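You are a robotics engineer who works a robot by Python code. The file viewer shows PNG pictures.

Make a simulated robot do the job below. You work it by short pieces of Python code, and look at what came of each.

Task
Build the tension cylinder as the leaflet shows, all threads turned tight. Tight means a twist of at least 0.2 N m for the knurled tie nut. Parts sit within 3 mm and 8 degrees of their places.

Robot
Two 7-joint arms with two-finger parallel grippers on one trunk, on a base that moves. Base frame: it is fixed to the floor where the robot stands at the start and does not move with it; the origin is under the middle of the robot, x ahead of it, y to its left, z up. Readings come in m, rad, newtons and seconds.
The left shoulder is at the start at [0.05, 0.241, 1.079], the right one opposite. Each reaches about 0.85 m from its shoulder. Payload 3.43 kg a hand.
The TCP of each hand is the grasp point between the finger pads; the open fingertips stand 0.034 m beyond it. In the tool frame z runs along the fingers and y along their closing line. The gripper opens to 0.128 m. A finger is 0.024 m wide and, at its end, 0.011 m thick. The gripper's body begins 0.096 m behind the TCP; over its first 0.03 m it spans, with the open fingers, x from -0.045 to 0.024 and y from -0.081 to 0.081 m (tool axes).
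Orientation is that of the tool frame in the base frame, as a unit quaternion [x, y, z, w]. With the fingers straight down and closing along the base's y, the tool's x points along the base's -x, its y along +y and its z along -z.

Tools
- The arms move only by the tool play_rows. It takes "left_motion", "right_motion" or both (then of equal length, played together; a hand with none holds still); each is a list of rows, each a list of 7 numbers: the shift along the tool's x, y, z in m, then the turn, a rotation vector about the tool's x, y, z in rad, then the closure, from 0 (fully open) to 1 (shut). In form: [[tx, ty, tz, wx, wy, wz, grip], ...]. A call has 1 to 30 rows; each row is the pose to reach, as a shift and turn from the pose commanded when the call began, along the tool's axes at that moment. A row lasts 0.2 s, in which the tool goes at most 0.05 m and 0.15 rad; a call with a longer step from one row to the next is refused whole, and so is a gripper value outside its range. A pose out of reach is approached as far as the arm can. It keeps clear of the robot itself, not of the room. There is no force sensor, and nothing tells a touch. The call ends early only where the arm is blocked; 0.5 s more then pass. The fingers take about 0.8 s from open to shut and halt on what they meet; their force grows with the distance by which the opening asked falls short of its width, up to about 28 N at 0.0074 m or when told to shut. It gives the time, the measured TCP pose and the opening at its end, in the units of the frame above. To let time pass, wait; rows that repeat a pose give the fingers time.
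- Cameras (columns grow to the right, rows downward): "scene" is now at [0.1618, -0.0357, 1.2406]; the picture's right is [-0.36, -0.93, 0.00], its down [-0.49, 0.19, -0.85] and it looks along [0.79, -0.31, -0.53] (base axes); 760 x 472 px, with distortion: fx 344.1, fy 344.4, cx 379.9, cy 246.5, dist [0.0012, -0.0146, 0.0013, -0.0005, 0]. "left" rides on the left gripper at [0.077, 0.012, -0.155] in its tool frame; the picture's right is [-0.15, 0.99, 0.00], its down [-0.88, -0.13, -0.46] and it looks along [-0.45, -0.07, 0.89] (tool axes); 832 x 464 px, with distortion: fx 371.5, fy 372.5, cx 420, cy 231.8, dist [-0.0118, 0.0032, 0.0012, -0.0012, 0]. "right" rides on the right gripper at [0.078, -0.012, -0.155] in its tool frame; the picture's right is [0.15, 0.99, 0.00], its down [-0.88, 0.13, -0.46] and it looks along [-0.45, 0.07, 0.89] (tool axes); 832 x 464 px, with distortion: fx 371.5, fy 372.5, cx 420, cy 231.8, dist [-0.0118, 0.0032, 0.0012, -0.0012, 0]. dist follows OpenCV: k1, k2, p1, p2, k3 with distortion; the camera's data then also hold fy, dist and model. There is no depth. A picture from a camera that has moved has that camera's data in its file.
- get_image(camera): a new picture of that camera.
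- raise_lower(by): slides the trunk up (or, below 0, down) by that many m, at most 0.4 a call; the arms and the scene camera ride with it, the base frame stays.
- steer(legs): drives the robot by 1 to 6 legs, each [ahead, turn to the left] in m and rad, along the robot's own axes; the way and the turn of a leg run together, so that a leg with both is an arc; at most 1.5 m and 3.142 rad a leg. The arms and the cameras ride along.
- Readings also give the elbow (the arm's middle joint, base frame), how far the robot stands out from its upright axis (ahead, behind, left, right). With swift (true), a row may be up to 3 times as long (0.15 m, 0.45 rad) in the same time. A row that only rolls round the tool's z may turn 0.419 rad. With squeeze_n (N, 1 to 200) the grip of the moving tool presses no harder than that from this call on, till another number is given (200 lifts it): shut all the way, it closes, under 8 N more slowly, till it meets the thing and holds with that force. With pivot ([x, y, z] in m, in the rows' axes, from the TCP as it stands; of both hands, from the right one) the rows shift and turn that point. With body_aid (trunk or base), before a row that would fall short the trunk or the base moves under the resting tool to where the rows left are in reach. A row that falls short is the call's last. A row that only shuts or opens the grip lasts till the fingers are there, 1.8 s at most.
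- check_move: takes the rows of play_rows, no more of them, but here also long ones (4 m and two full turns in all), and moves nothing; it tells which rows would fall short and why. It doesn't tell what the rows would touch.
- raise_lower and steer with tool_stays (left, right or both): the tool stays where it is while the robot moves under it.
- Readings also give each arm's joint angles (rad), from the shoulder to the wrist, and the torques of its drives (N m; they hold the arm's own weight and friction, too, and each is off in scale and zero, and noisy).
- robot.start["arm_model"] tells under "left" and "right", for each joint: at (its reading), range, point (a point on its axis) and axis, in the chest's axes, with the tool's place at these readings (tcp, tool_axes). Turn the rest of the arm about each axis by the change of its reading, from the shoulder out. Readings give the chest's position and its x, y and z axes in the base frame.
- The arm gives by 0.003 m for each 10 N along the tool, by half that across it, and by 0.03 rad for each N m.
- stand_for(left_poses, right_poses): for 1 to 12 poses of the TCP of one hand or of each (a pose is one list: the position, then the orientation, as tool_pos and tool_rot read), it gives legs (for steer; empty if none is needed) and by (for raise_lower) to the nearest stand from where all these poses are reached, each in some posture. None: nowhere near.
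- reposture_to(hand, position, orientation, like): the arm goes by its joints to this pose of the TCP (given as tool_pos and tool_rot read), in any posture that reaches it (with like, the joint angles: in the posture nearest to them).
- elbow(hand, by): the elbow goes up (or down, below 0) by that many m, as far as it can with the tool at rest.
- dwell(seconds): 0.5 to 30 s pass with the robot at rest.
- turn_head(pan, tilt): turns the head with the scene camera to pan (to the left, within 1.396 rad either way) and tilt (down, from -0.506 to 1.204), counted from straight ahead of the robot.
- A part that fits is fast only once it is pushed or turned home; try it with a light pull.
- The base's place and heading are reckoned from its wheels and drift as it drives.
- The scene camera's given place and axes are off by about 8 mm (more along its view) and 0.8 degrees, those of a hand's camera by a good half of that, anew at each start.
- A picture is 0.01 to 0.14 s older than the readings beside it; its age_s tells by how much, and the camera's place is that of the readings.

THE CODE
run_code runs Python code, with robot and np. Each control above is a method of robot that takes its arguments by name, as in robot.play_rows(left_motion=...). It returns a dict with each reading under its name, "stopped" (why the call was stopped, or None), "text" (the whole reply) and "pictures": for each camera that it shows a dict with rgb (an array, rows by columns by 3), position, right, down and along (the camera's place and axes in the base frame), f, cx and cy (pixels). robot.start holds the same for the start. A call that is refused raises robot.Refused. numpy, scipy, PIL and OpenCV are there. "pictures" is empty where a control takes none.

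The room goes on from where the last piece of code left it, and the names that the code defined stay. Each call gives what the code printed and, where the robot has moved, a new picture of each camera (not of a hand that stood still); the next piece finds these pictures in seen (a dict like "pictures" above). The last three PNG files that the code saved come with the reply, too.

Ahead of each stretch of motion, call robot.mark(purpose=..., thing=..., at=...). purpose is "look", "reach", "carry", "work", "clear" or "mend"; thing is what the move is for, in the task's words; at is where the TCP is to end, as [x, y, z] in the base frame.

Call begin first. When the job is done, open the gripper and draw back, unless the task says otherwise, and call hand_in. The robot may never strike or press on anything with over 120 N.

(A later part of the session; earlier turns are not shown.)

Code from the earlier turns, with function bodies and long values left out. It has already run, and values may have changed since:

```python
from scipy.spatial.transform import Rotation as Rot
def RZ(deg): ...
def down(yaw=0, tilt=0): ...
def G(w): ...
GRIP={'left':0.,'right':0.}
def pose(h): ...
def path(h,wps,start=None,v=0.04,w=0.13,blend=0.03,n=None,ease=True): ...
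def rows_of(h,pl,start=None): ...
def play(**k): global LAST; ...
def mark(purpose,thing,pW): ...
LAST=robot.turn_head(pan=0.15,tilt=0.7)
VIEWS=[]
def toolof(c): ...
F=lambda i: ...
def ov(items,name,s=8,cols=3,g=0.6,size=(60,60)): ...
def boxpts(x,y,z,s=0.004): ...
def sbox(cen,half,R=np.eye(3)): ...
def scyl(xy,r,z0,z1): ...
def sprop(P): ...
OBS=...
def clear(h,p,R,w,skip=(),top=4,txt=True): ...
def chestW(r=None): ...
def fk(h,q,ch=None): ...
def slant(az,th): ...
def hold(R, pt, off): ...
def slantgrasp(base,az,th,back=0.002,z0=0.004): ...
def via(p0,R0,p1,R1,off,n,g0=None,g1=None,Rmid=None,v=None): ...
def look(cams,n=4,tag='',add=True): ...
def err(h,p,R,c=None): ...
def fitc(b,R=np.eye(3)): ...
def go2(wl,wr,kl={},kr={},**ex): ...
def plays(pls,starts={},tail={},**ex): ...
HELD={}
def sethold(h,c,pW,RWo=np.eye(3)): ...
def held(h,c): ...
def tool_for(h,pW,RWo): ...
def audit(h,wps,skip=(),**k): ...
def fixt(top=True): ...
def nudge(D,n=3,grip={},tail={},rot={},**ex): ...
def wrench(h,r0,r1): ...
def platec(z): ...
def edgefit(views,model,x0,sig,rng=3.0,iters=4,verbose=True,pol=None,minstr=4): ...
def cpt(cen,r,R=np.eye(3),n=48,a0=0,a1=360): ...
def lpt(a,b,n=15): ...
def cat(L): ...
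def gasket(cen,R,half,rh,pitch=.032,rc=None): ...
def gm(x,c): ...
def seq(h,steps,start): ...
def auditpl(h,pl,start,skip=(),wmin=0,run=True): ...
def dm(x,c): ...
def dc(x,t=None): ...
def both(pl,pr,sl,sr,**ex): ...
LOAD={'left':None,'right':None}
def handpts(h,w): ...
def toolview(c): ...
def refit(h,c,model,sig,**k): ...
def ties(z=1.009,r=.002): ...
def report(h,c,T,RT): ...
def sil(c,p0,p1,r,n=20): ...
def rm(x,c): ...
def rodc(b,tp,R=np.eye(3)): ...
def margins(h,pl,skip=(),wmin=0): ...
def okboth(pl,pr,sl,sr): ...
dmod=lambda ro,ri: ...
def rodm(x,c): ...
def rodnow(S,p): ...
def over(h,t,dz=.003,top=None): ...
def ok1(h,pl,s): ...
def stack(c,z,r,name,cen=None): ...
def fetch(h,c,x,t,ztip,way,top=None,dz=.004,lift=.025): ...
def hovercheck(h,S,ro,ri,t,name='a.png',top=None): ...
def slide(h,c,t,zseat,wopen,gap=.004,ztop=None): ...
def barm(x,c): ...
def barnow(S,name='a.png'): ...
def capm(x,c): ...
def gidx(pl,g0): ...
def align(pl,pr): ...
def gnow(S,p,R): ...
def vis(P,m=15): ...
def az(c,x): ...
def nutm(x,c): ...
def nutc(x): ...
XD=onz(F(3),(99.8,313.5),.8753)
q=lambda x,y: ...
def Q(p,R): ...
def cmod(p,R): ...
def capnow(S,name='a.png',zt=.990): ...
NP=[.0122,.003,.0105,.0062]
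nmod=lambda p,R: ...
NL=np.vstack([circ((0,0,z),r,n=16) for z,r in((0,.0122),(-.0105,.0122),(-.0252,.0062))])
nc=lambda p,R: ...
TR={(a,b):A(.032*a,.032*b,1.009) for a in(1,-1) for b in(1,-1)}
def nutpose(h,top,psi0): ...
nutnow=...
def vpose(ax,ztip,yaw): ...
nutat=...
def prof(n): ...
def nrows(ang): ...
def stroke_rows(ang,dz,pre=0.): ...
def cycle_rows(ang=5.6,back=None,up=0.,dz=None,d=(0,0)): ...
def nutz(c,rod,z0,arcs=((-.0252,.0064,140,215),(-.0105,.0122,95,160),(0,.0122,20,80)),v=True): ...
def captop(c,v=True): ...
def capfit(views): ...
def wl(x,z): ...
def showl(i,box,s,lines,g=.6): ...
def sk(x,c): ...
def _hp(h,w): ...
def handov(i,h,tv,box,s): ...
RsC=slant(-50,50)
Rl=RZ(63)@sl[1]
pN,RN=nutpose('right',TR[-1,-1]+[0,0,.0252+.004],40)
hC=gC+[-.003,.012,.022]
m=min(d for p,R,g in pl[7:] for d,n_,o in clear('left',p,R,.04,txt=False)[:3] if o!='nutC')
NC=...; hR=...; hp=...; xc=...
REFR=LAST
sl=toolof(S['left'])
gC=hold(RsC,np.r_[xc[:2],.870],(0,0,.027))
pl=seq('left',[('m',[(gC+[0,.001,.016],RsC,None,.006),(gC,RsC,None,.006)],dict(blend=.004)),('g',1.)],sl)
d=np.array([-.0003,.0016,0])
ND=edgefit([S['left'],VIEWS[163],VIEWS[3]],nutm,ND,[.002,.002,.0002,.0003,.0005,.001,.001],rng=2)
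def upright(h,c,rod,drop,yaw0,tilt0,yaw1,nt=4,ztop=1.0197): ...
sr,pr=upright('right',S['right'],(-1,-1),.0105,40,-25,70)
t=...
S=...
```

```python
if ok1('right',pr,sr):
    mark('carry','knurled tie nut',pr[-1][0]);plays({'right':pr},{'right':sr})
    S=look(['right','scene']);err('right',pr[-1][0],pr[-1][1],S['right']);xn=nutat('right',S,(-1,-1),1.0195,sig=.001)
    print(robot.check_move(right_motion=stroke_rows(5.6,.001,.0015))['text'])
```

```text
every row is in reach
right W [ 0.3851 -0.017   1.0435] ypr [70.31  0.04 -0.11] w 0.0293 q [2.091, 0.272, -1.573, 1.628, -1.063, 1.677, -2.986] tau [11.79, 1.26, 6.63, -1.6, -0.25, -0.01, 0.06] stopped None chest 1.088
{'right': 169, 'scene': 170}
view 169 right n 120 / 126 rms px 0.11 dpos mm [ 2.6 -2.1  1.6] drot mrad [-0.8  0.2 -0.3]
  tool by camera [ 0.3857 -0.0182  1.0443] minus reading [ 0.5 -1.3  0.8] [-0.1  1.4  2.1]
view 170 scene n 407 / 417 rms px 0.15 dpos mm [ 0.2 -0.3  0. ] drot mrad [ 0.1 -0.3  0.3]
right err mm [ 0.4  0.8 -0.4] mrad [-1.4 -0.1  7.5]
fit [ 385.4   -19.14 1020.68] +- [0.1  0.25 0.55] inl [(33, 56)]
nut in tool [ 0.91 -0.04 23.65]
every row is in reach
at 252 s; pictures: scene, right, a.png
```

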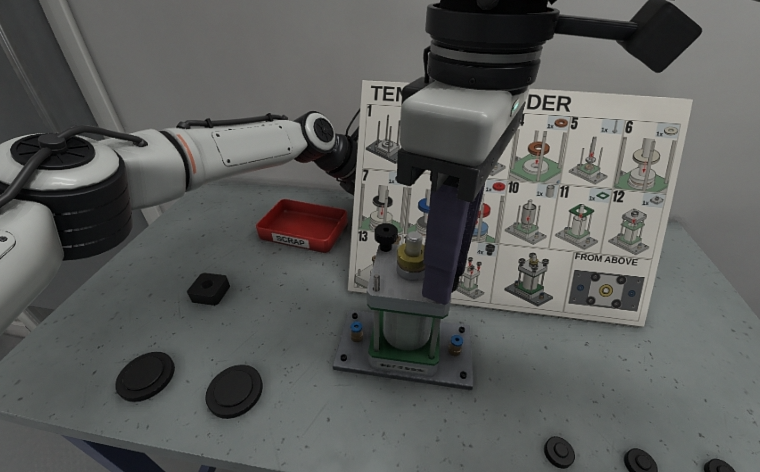

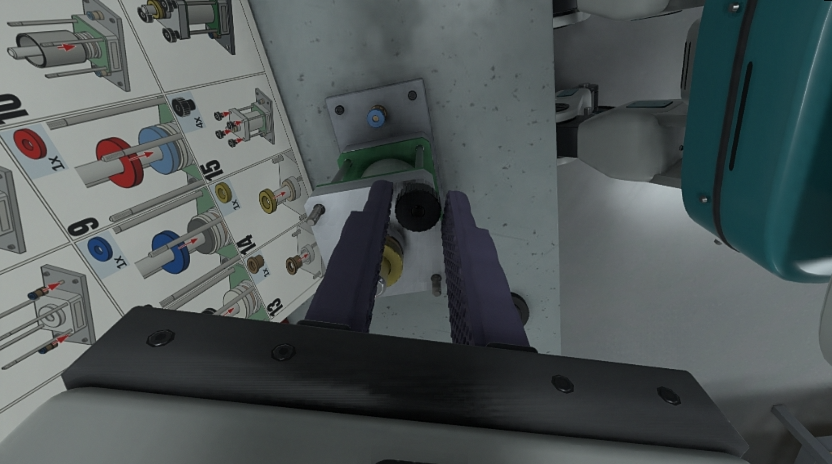

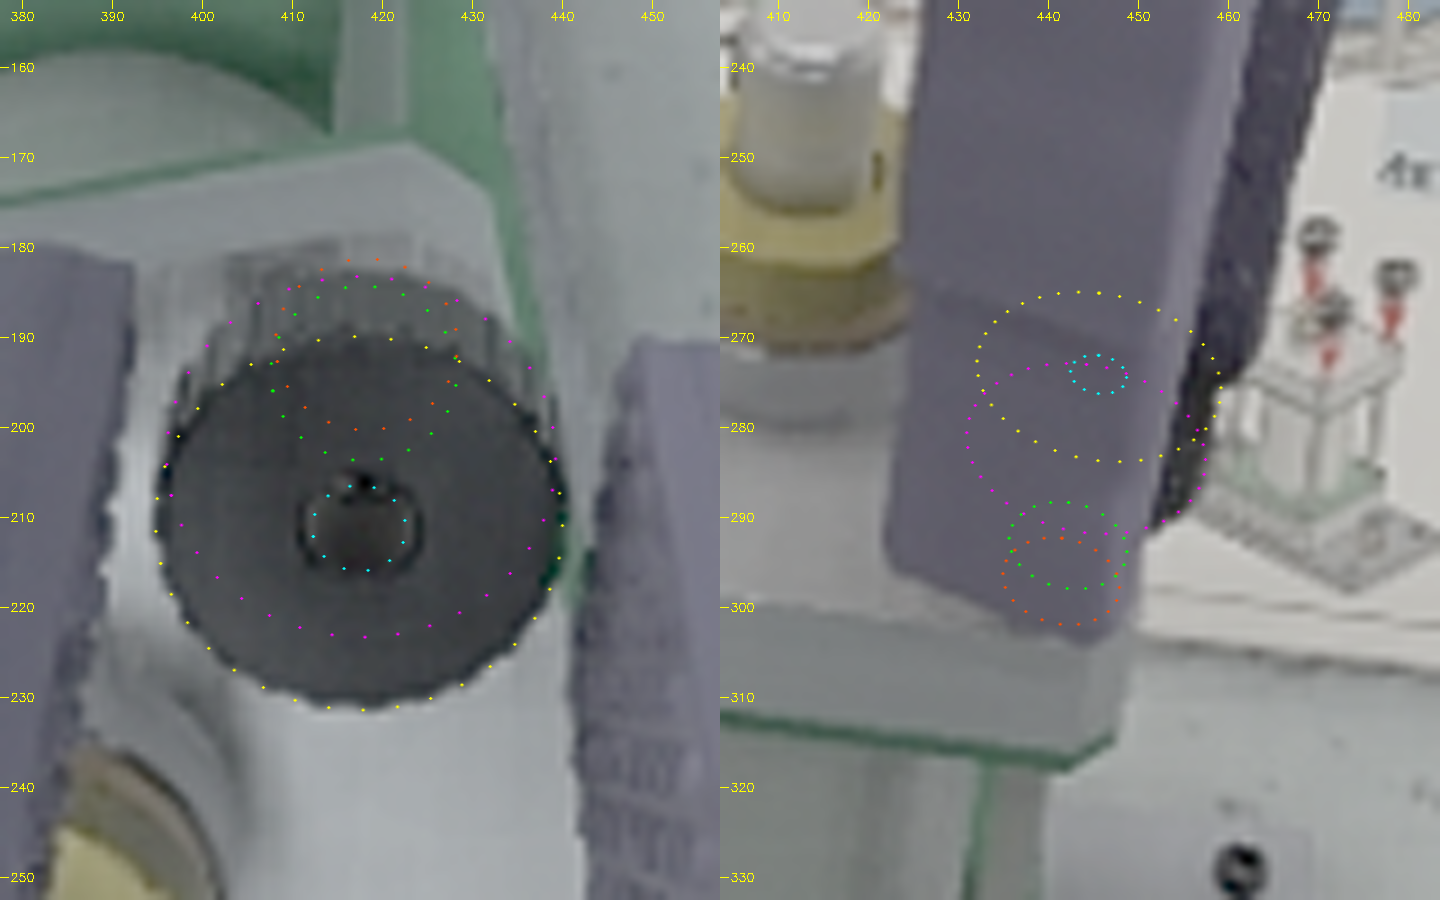

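```python
def first(h,dx,dy,ang=5.8):
    rr=stroke_rows(ang,ang/6283.,.0015);rr=[[dx,dy,0,0,0,0,GRIP[h]]]*(1 if np.hypot(dx,dy)>.0005 else 0)+[[dx,dy]+r[2:] for r in rr]
    t=robot.check_move(**{h+'_motion':rr})['text']
    if not t.startswith('every'): print(t);return None
    return play(**{h+'_motion':rr})
def cyc(h,**k):
    rr=cycle_rows(**k);t=robot.check_move(**{h+'_motion':rr})['text']
    if not t.startswith('every'): print(t);return None
    return play(**{h+'_motion':rr})
mark('work','knurled tie nut',pose('right')[0]-[0,0,.002])
r=first('right',.0008,0.)
if r and not r['stopped']:
    S=look(['right','scene']);print(toolof(S['right'])[0]);xn=nutat('right',S,(-1,-1),1.019,sig=.001)
    r=cyc('right',up=.0012)
    S=look(['right','scene']);print(toolof(S['right'])[0]);xn=nutat('right',S,(-1,-1),1.018,sig=.001,name='b.png')
```

```text
right W [ 0.3839 -0.0178  1.043 ] ypr [97.7   0.06 -0.1 ] w 0.0225 q [2.599, 0.11, -2.199, 1.632, -0.518, 1.288, 2.442] tau [8.25, 2.92, 3.35, -3.0, -0.14, -0.14, 0.02] stopped None chest 1.0868
{'right': 171, 'scene': 172}
view 171 right n 129 / 138 rms px 0.14 dpos mm [ 1.4 -1.   0.8] drot mrad [0.  1.5 1.8]
  tool by camera [ 0.3853 -0.0187  1.0436] minus reading [ 1.4 -0.9  0.6] [-0.8  0.1  0.1]
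view 172 scene n 429 / 433 rms px 0.15 dpos mm [ 0.1 -0.1  0.1] drot mrad [-0.2 -0.4  0.3]
[ 0.3853 -0.0187  1.0436]
fit [ 385.45  -19.03 1019.51] +- [0.11 0.24 0.55] inl [(32, 52)]
nut in tool [ 0.27 -0.13 24.06]
right W [ 0.3843 -0.0177  1.0419] ypr [97.7  -0.03 -0.16] w 0.0225 q [2.59, 0.119, -2.187, 1.635, -0.532, 1.29, 2.454] tau [9.54, 3.1, 3.24, -4.22, -0.45, 0.67, 0.04] stopped None chest 1.0868
{'right': 173, 'scene': 174}
view 173 right n 137 / 145 rms px 0.13 dpos mm [ 0.7 -0.3  0.6] drot mrad [-1.8 -0.1  0.8]
  tool by camera [ 0.3851 -0.0184  1.0429] minus reading [ 0.8 -0.8  1. ] [-1.9 -0.6 -1.6]
view 174 scene n 411 / 421 rms px 0.14 dpos mm [ 0.2 -0.1  0.1] drot mrad [-0.1 -0.3  0.3]
[ 0.3851 -0.0184  1.0429]
fit [ 385.35  -19.07 1018.83] +- [0.1  0.24 0.54] inl [(38, 53)]
nut in tool [ 0.61 -0.05 24.05]
at 263 s; pictures: scene, right, a.png, b.png
```

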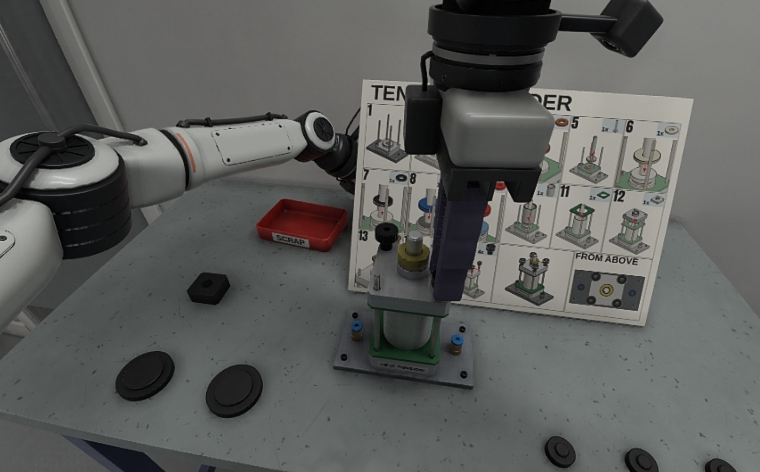

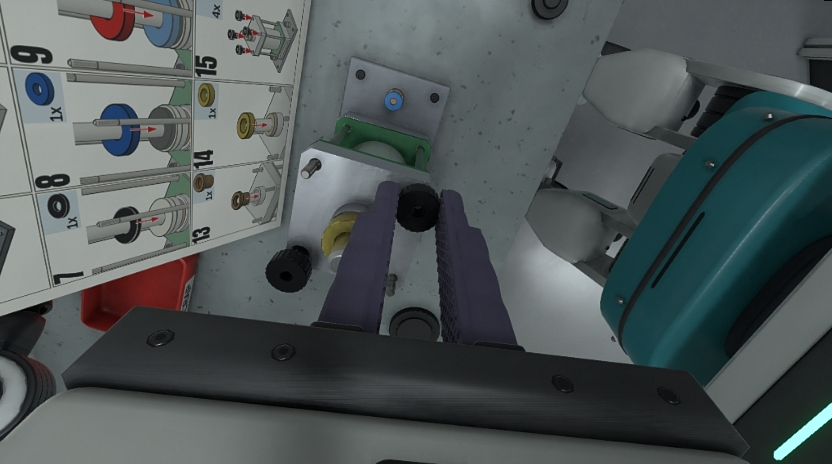

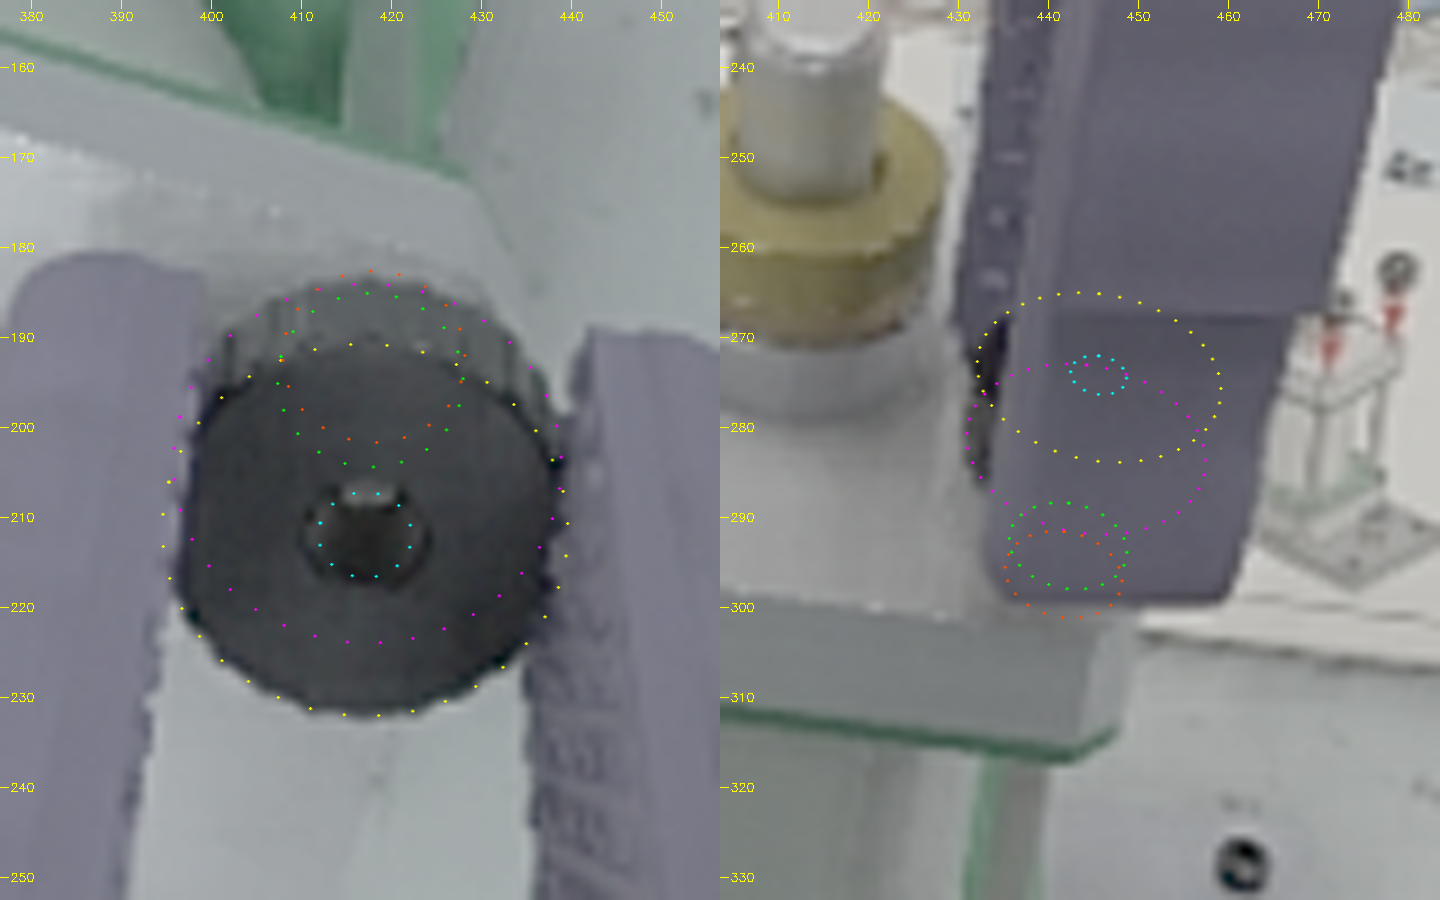

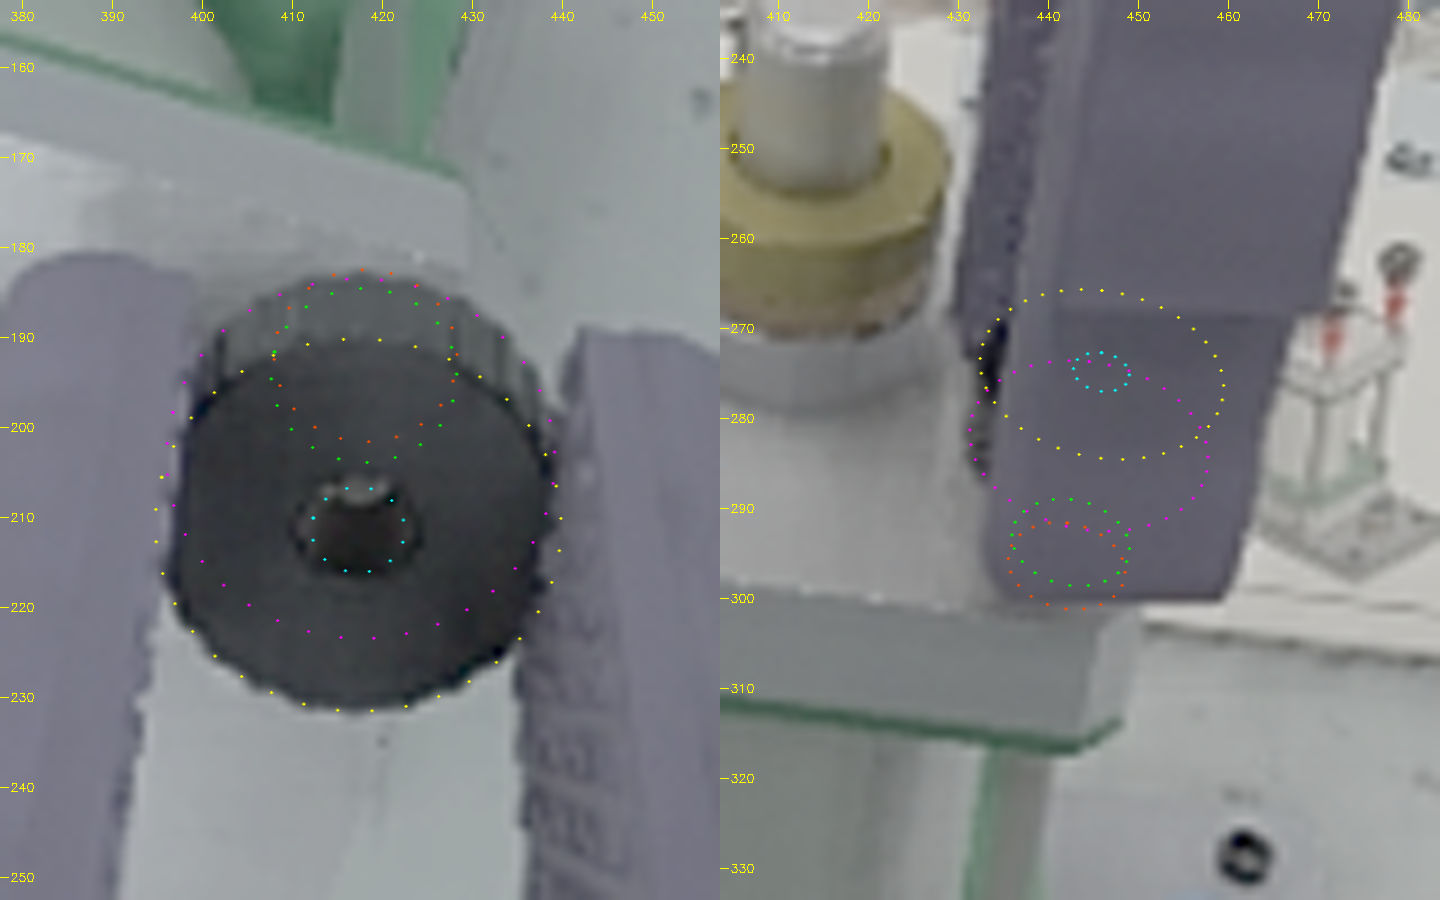

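```python
mark('work','knurled tie nut',pose('right')[0]-[0,0,.0018])
for k in range(2):
    r=cyc('right',up=.0005 if k==0 else 0)
    if not r or r['stopped']: break
S=look(['right','scene']);print(toolof(S['right'])[0]);xn=nutat('right',S,(-1,-1),1.017,sig=.001);capfit([S['right'],S['scene']])
```

```text
right W [ 0.3845 -0.0191  1.0406] ypr [97.79  0.35 -0.32] w 0.0225 q [2.583, 0.122, -2.176, 1.637, -0.546, 1.297, 2.463] tau [9.21, 2.88, 4.46, -4.36, -0.14, 0.06, -0.04] stopped None chest 1.0868
right W [ 0.3852 -0.0181  1.041 ] ypr [97.7  -0.13 -0.22] w 0.0225 q [2.615, 0.099, -2.224, 1.641, -0.494, 1.267, 2.421] tau [9.52, 3.62, 3.08, -4.38, -0.51, 0.82, 0.04] stopped None chest 1.0871
{'right': 175, 'scene': 176}
view 175 right n 135 / 138 rms px 0.14 dpos mm [ 0.4  0.2 -0.4] drot mrad [-0.7  0.4  0.2]
  tool by camera [ 0.3852 -0.0186  1.041 ] minus reading [-0.  -0.6 -0. ] [-1.7  1.8  2.5]
view 176 scene n 413 / 422 rms px 0.15 dpos mm [ 0.1 -0.   0. ] drot mrad [-0.3 -0.4  0.3]
[ 0.3852 -0.0186  1.041 ]
fit [ 385.46  -19.13 1017.07] +- [0.11 0.24 0.54] inl [(33, 54)]
nut in tool [ 0.54 -0.16 23.88]
fit [416.6   12.71 991.37 -11.94  -5.28  -9.82] +- [0.08 0.1  0.19 3.96 3.74 2.73] inl [(55, 68), (55, 72)]
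   corners z {(1, 1): 991.16, (1, -1): 991.93, (-1, 1): 990.82, (-1, -1): 991.58}
at 278 s; pictures: scene, a.png
```

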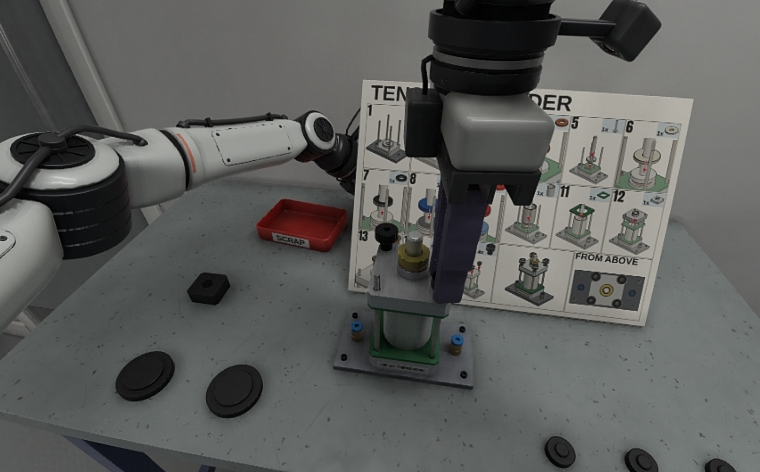

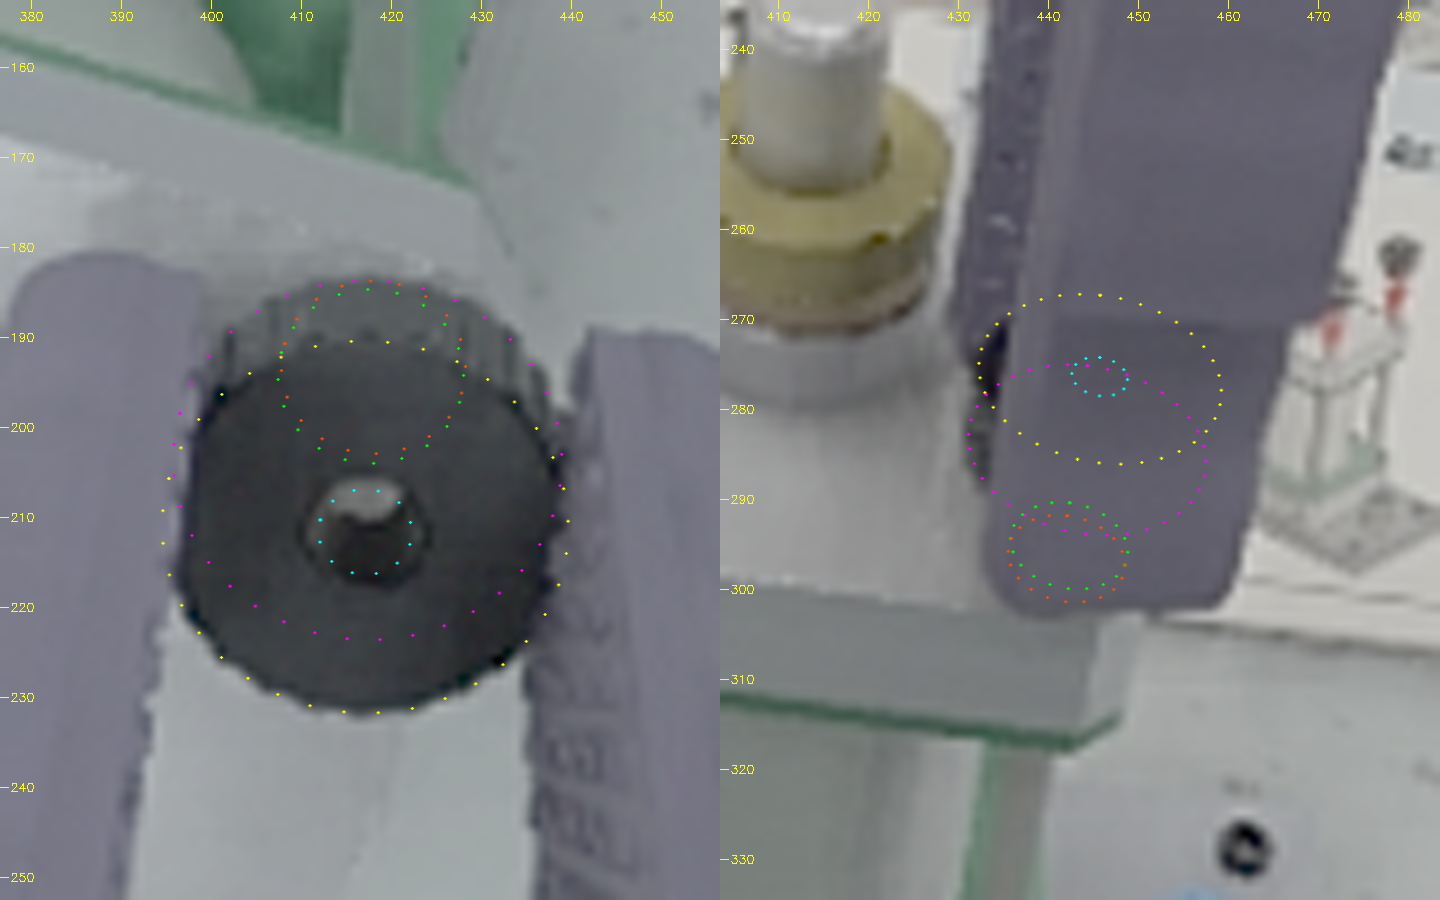

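```python
def tighten(h,tot,lim=5.6,step=.6,stop=.3):
    hist=[(round(tot,2),LAST[h+'_joint torques'][6])]
    while tot+step<=lim+1e-6 and abs(LAST[h+'_joint torques'][6])<stop:
        r=play(**{h+'_motion':[[0,0,step/6283.*i/2,0,0,step*i/2,1.] for i in(1,2)]});tot+=step;hist.append((round(tot,2),LAST[h+'_joint torques'][6]))
        if r['stopped']: break
    print(hist);return tot
mark('work','knurled tie nut',pose('right')[0]-[0,0,.0005])
r=cyc('right',ang=2.6,back=5.6)
tot=tighten('right',2.6)
S=look(['right','scene']);print(toolof(S['right'])[0]);xn=nutat('right',S,(-1,-1),1.0165,sig=.001);capfit([S['right'],S['scene']])
```

```text
right W [ 0.3852 -0.0173  1.0411] ypr [-90.28   0.26   0.01] w 0.0225 q [2.204, 0.271, -1.712, 1.639, -0.962, 1.571, -0.243] tau [11.17, 2.24, 6.07, -1.83, 0.07, 0.74, 0.1] stopped None chest 1.0866
right W [ 0.3854 -0.0174  1.041 ] ypr [-124.5     0.45    0.1 ] w 0.0225 q [2.292, 0.257, -1.817, 1.641, -0.885, 1.499, 0.305] tau [11.04, 2.75, 5.46, -2.34, 0.06, 0.75, 0.12] stopped None chest 1.0866
right W [ 0.3855 -0.0176  1.0409] ypr [-158.98    0.48    0.19] w 0.0225 q [2.381, 0.229, -1.927, 1.644, -0.798, 1.428, 0.845] tau [9.63, 1.51, 5.03, -1.94, 0.45, 0.31, 0.16] stopped None chest 1.0869
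right W [ 0.3854 -0.0189  1.0412] ypr [167.     0.21  -0.08] w 0.0225 q [2.482, 0.185, -2.053, 1.641, -0.677, 1.356, 1.354] tau [9.72, 1.88, 5.35, -2.52, 0.48, 0.38, 0.17] stopped None chest 1.0861
right W [ 0.3849 -0.0186  1.0407] ypr [132.15   0.03  -0.32] w 0.0241 q [2.583, 0.124, -2.182, 1.644, -0.543, 1.283, 1.857] tau [9.53, 3.07, 3.5, -4.01, -0.05, 0.39, 0.17] stopped None chest 1.0874
right W [ 0.384  -0.0186  1.0397] ypr [98.52  0.03 -0.25] w 0.0231 q [2.602, 0.11, -2.206, 1.644, -0.518, 1.272, 2.426] tau [9.5, 3.24, 4.1, -3.69, -0.1, 0.09, 0.33] stopped None chest 1.0879
[(2.6, 0.1), (3.2, 0.12), (3.8, 0.16), (4.4, 0.17), (5.0, 0.17), (5.6, 0.33)]
{'right': 177, 'scene': 178}
view 177 right n 138 / 140 rms px 0.17 dpos mm [ 1.3  0.1 -0.1] drot mrad [-0.8  0.3  0.4]
  tool by camera [ 0.3852 -0.0192  1.0409] minus reading [ 1.1 -0.6  1.2] [-0.9 -0.6  0.2]
view 178 scene n 411 / 419 rms px 0.14 dpos mm [ 0.2 -0.2 -0. ] drot mrad [-0.1 -0.3  0.3]
[ 0.3852 -0.0192  1.0409]
fit [ 385.41  -19.2  1016.54] +- [0.11 0.24 0.55] inl [(37, 57)]
nut in tool [-0.02 -0.13 24.34]
fit [416.69  12.58 991.08  -3.86  -8.66  -7.73] +- [0.09 0.11 0.2  4.23 4.27 2.99] inl [(53, 69), (48, 70)]
   corners z {(1, 1): 991.24, (1, -1): 991.48, (-1, 1): 990.68, (-1, -1): 990.93}
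at 288 s; pictures: scene, a.png
```

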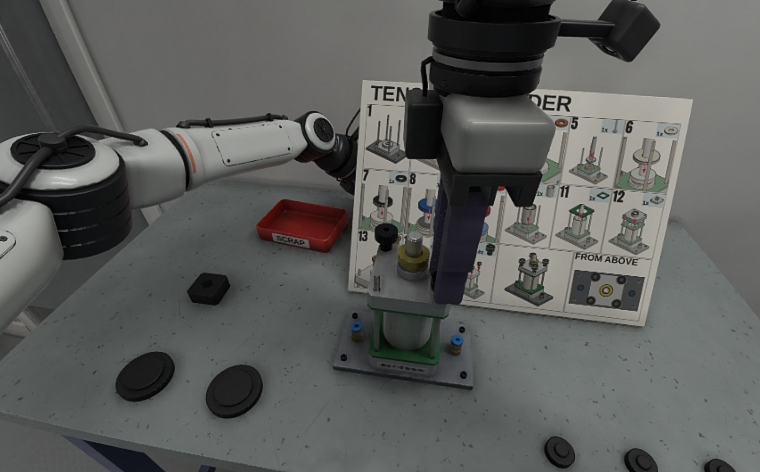

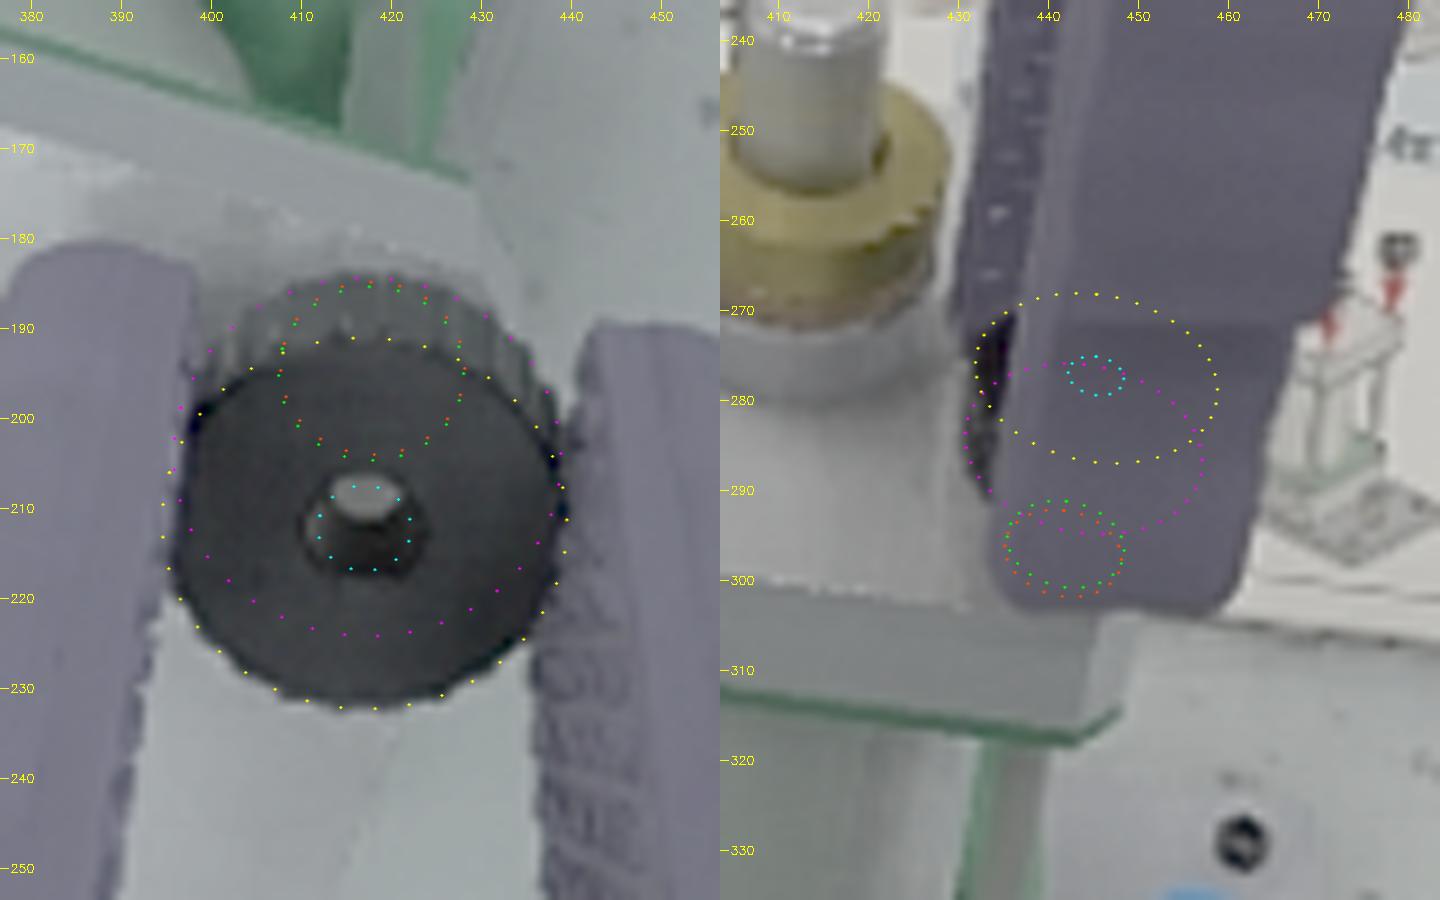

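```python
def rows_of(h,pl,start=None):
    p0,R0=start if start is not None else pose(h);out=[];prev=np.zeros(3)
    for p,R,g in pl:
        v=Rot.from_matrix(R0.T@R).as_rotvec();a=np.linalg.norm(v)
        if a>1e-6: v=min((v*(a+2*np.pi*k)/a for k in(-1,0,1)),key=lambda u:np.linalg.norm(u-prev))
        prev=v;out.append(list(map(float,np.r_[R0.T@(p-p0),v,g])))
    return out
S=look(['left','right'])
sl=toolof(S['left']);sr=toolof(S['right']);sethold('left',S['left'],np.r_[xc[:2],.8753])
OBS['nB']=scyl(TR[-1,-1][:2],.0122,.9905,1.016)
pWait=np.array([.58,-.40,1.0])
pr=seq('right',[('g',G(.031)),('m',[(sr[0]+[0,0,.018],down(98.5),None,.012)],dict(ease=False)),
   ('m',[(sr[0]+[0,-.04,.035],down(125),G(.036),.03),(np.array([.42,-.19,1.08]),down(200),G(.04),.04),(np.array([.49,-.34,1.05]),down(280),None,.04),(pWait,down(340),G(.04),.03)],dict(blend=.03,w=.36))],sr)
pN,RN=nutpose('left',TR[-1,1]+[0,0,.0252+.004],108)
pl=path('left',[(sl[0]+[-.002,.008,.018],None,None,.008),(sl[0]+[-.006,.05,.024],None,None,.022),(np.array([.69,.18,.955]),down(126,49),None,.038),(np.array([.54,.215,1.04]),down(114,50),None,.042),(pN+[.02,.075,.02],RN,None,.04),(pN+[0,.012,.014],RN,None,.022),(pN+[0,0,.009],RN,None,.01),(pN,RN,None,.005)],start=sl,blend=.018)
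pl=[(sl[0],sl[1],1.)]+pl
margins('right',pr[2:]);margins('left',pl,skip=('table',),wmin=.0237);print(len(pl),len(pr))
for i in range(0,max(len(pl),len(pr)),3): print(i,pl[min(i,len(pl)-1)][0],pr[min(i,len(pr)-1)][0])
if len(pl)<=30: okboth(pl,pr,sl,sr)
```

```text
{'left': 179, 'right': 180}
view 179 left n 41 / 43 rms px 0.27 dpos mm [ 0.7 -0.6  0.1] drot mrad [-0.4  3.9 -2.1]
  tool by camera [0.7419 0.0463 0.8868] minus reading [-0.6 -1.3  0.6] [-0.1  2.  -2.2]
view 180 right n 138 / 146 rms px 0.15 dpos mm [ 1.3  0.1 -0.1] drot mrad [-0.8  0.2  0.4]
  tool by camera [ 0.3852 -0.0192  1.0409] minus reading [ 1.1 -0.6  1.2] [-0.9 -0.7  0.2]
left in hand [ 4.5159 -0.0756 23.0633]
right 16 rows: tip/nB 9@0 tip/yellow 10@0 tip/prod 10@0 tip/bush 19@0 tip/tie0 20@0 body/card 35@15
left 25 rows: load/tie1 5@24 tip/tie1 13@24 tip/wall 17@0 tip/prod 19@24 cam/card 19@4 load/yellow 21@24
25 18
0 [0.7419 0.0463 0.8868] [ 0.3852 -0.0192  1.0409]
3 [0.7401 0.0545 0.902 ] [ 0.3852 -0.0282  1.0627]
6 [0.7259 0.1145 0.9204] [ 0.4018 -0.1217  1.0779]
9 [0.6644 0.186  0.9695] [ 0.4375 -0.2276  1.0725]
12 [0.5613 0.21   1.028 ] [ 0.4873 -0.3308  1.0509]
15 [0.4607 0.1724 1.0567] [ 0.5524 -0.3816  1.0153]
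18 [0.3918 0.1163 1.0675] [ 0.58 -0.4   1.  ]
21 [0.3792 0.0678 1.0599] [ 0.58 -0.4   1.  ]
24 [0.3792 0.0644 1.0497] [ 0.58 -0.4   1.  ]
every row is in reach
at 288 s; pictures: scene
```

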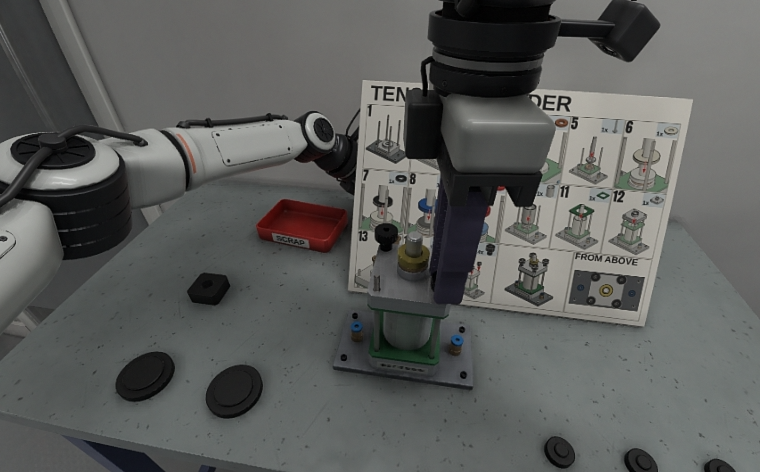

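```python
mark('carry','knurled tie nut',pN);both(pl,pr,sl,sr)
S=look(['left','right','scene'])
hp,hR=refit('left',S['left'],lambda p,R:cat([cpt(p,.0122,R),cpt(p,.003,R,16),cpt(p-R[:,2]*.0107,.0122,R,16,70,190)]),[.001,.001,.001,.005,.005,.0001],rng=3);HELD['left']=(hp,hR)
nutnow('left',S,(-1,1))
```

```text
Traceback (most recent call last):
  File "code137", line 2, in <module>
    mark('carry','knurled tie nut',pN);both(pl,pr,sl,sr)
                                       ~~~~^^^^^^^^^^^^^
  File "code48", line 4, in both
    return plays({'left':pl,'right':pr},{'left':sl,'right':sr},**ex)
  File "code33", line 8, in plays
    return play(**k,**ex)
  File "code13", line 58, in play
    r=robot.play_rows(**k); LAST=r
Refused: row 5 steps farther than a row can; nothing moved
at 288 s; pictures: scene
```

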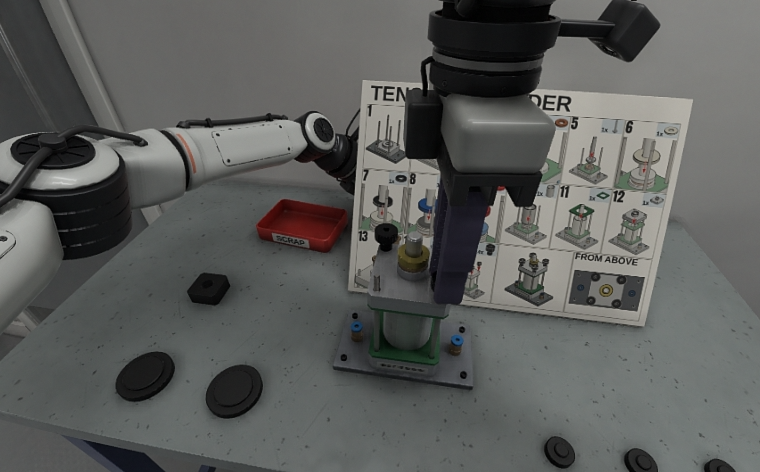

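```python
pr=seq('right',[('g',G(.031)),('m',[(sr[0]+[0,0,.018],down(98.5),None,.012)],dict(ease=False)),
   ('m',[(sr[0]+[0,-.04,.035],down(120),G(.036),.03),(np.array([.42,-.19,1.08]),down(175),G(.04),.04),(np.array([.49,-.34,1.05]),down(232),None,.04),(pWait,down(275),G(.04),.03)],dict(blend=.03,w=.146))],sr)
margins('right',pr[2:]);print(len(pr))
for i in range(0,max(len(pl),len(pr)),3): print(i,pl[min(i,len(pl)-1)][0],pr[min(i,len(pr)-1)][0])
if okboth(pl,pr,sl,sr):
    mark('carry','knurled tie nut',pN);both(pl,pr,sl,sr)
    S=look(['left','right','scene'])
    hp,hR=refit('left',S['left'],lambda p,R:cat([cpt(p,.0122,R),cpt(p,.003,R,16),cpt(p-R[:,2]*.0107,.0122,R,16,70,190)]),[.001,.001,.001,.005,.005,.0001],rng=3);HELD['left']=(hp,hR)
    nutnow('left',S,(-1,1))
```

```text
right 24 rows: tip/nB 9@0 tip/yellow 10@0 tip/prod 10@0 tip/bush 19@0 tip/tie0 20@0 tip/card 53@19
26
0 [0.7419 0.0463 0.8868] [ 0.3852 -0.0192  1.0409]
3 [0.7401 0.0545 0.902 ] [ 0.3852 -0.0242  1.061 ]
6 [0.7259 0.1145 0.9204] [ 0.3889 -0.0718  1.0758]
9 [0.6644 0.186  0.9695] [ 0.404  -0.13    1.0781]
12 [0.5613 0.21   1.028 ] [ 0.421  -0.1892  1.0786]
15 [0.4607 0.1724 1.0567] [ 0.4496 -0.2534  1.0673]
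18 [0.3918 0.1163 1.0675] [ 0.4799 -0.3181  1.0543]
21 [0.3792 0.0678 1.0599] [ 0.5243 -0.3629  1.0309]
24 [0.3792 0.0644 1.0497] [ 0.5744 -0.3962  1.0031]
every row is in reach
left W [0.3783 0.0648 1.0465] ypr [108.36  49.87  -0.2 ] w 0.0237 q [2.302, 1.052, -1.963, 2.267, 2.129, -0.689, 2.971] tau [8.49, -1.63, 6.07, -3.42, 0.05, 0.99, -0.06] stopped None chest 1.0888
right W [ 0.5752 -0.4037  0.9984] ypr [-85.29   0.22  -0.13] w 0.039 q [1.993, 0.693, -1.925, 0.864, -1.274, 1.723, -1.515] tau [14.38, -2.41, 5.62, -0.75, -0.21, -0.06, 0.02] stopped None chest 1.0888
{'left': 181, 'right': 182, 'scene': 183}
view 181 left n 140 / 153 rms px 0.17 dpos mm [-0.9  0.6 -1.8] drot mrad [-1.6 -0.6 -1.8]
  tool by camera [0.3788 0.064  1.0465] minus reading [ 0.4 -0.8  0. ] [-0.   0.4 -1. ]
view 182 right n 219 / 242 rms px 0.21 dpos mm [ 0.9  0.5 -0.1] drot mrad [ 1.  -0.3 -0.5]
  tool by camera [ 0.5754 -0.4036  1.0002] minus reading [0.2 0.1 1.8] [-0.7 -0.8 -2.2]
view 183 scene n 405 / 411 rms px 0.15 dpos mm [ 0.1 -0.2 -0. ] drot mrad [ 0.  -0.4  0.3]
fit [ 0.38 -0.56 -1.16  1.77  1.86  0.  ] +- [0.21 0.19 0.55 4.71 4.82 0.1 ] inl [(53, 72)]
left nut bottom minus rod top mm [ 0.14 -1.01 -0.24] axis mrad [-6.  -0.3]
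at 294 s; pictures: scene, right, left, a.png
```

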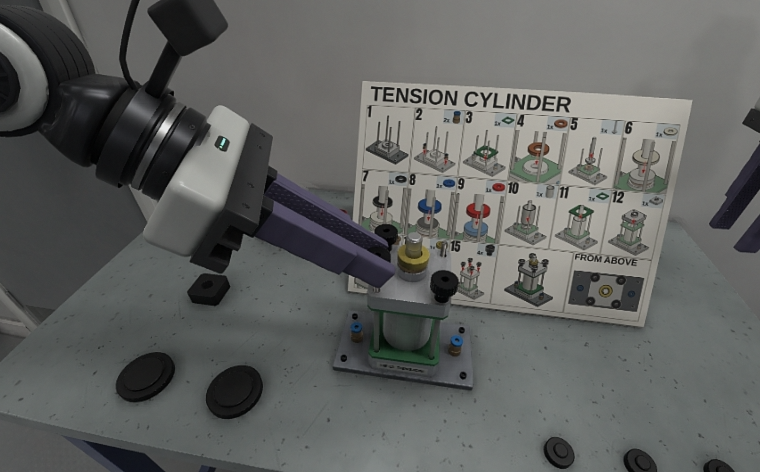

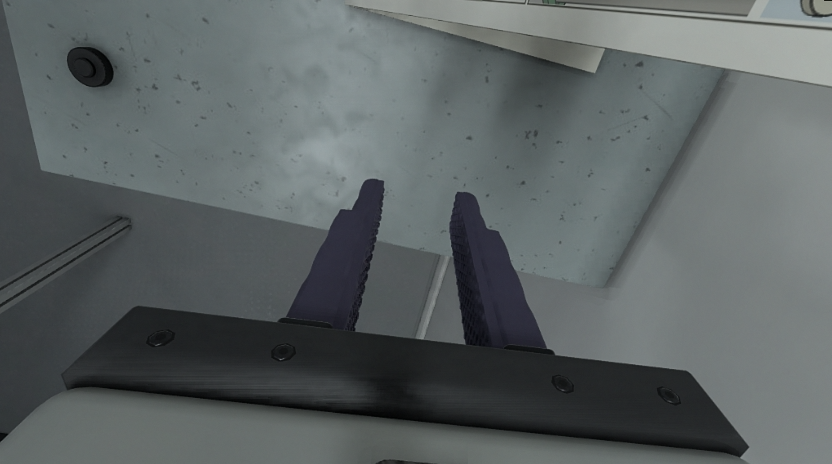

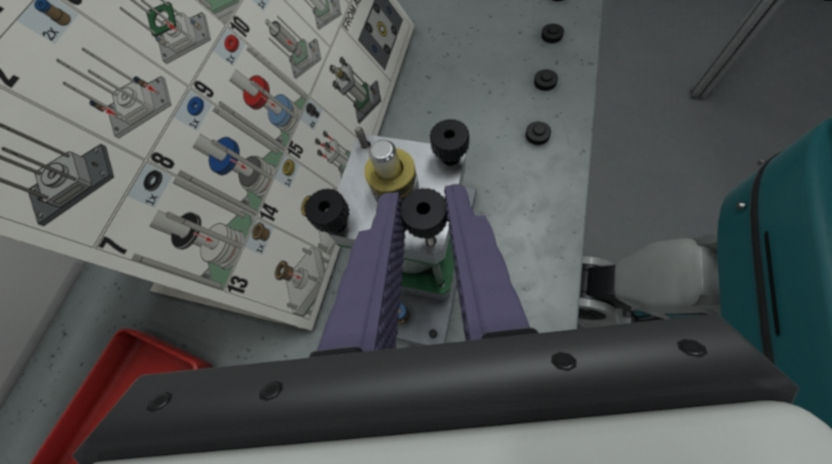

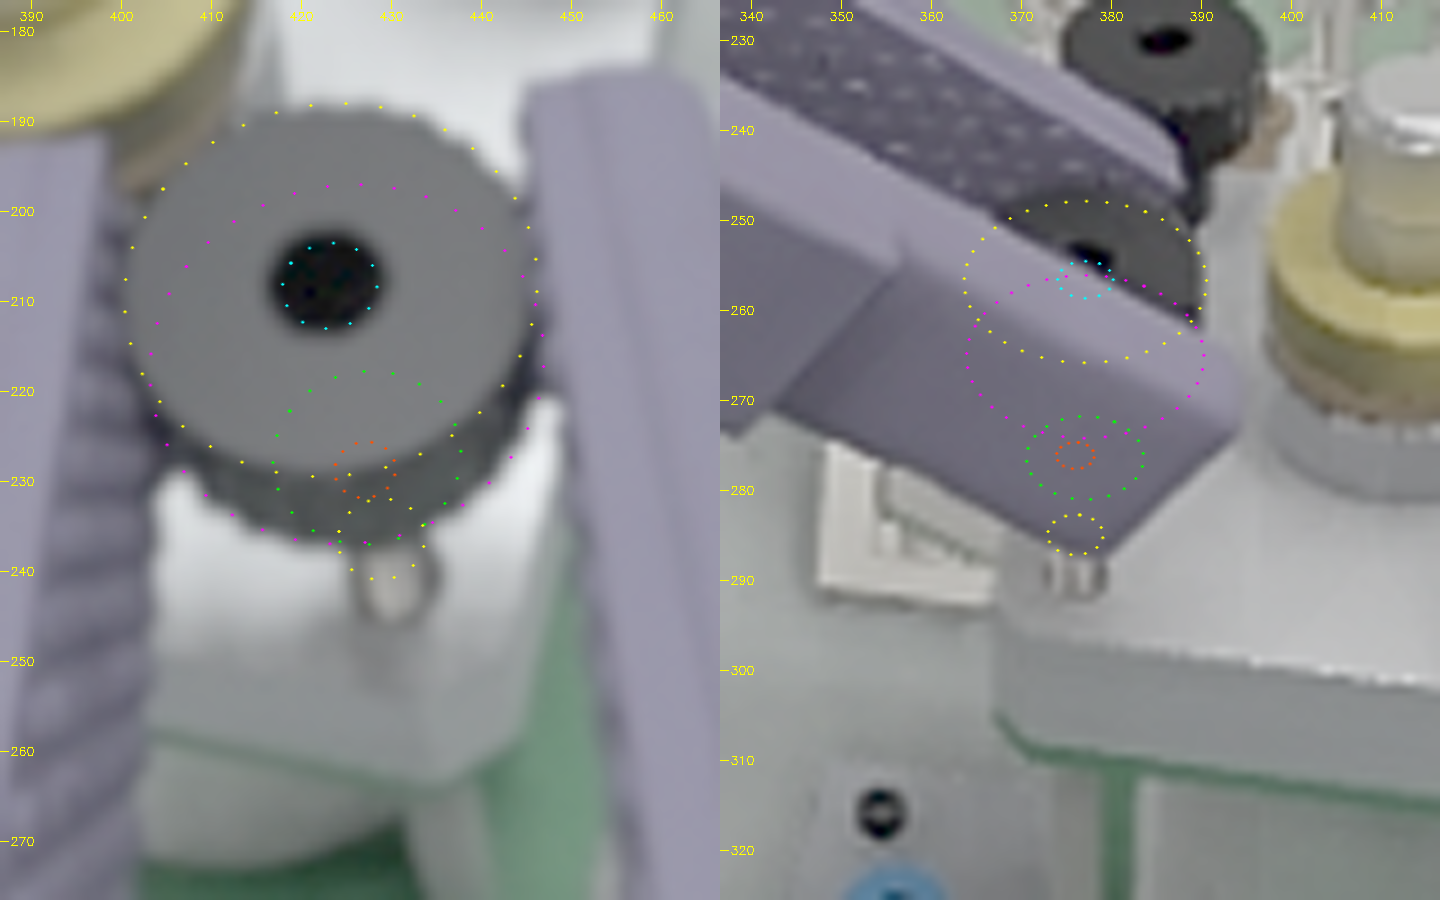

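```python
HELD['left']=(np.array([.0045,-.0001,.0230]),hR)
print(nutnow('left',S,(-1,1)))
REF=LAST
mark('carry','knurled tie nut',pose('left')[0]+[0,0,-.006])
nudge({'left':[[.0001,.0004,-.0005],[.0001,.0004,-.006]]},n=[1,3])
S=look(['left','scene']);nutnow('left',S,(-1,1));print(wrench('left',REF,LAST))
```

```text
left nut bottom minus rod top mm [-0.01 -0.29  0.95] axis mrad [-6.  -0.3]
[-0.     -0.0003  0.001 ]
left W [0.3783 0.0648 1.0421] ypr [108.3   49.94  -0.33] w 0.0237 q [2.297, 1.058, -1.972, 2.279, 2.11, -0.677, 2.976] tau [8.64, -1.4, 5.46, -2.35, 0.07, 0.92, 0.02] stopped None chest 1.0888
{'left': 184, 'scene': 185}
view 184 left n 153 / 160 rms px 0.18 dpos mm [-0.6  0.7 -0.1] drot mrad [-0.3  0.3 -1.6]
  tool by camera [0.3782 0.0645 1.0418] minus reading [-0.2 -0.3 -0.3] [-0.2 -0.2 -1.3]
view 185 scene n 406 / 414 rms px 0.15 dpos mm [ 0.1 -0.2 -0.1] drot mrad [ 0.  -0.6  0.4]
left nut bottom minus rod top mm [-0.49  0.21 -3.8 ] axis mrad [-8.3  0.6]
[-1.2335 -0.628  -1.2022 -0.0406 -0.1173  0.2236]
at 295 s; pictures: scene, left, a.png
```

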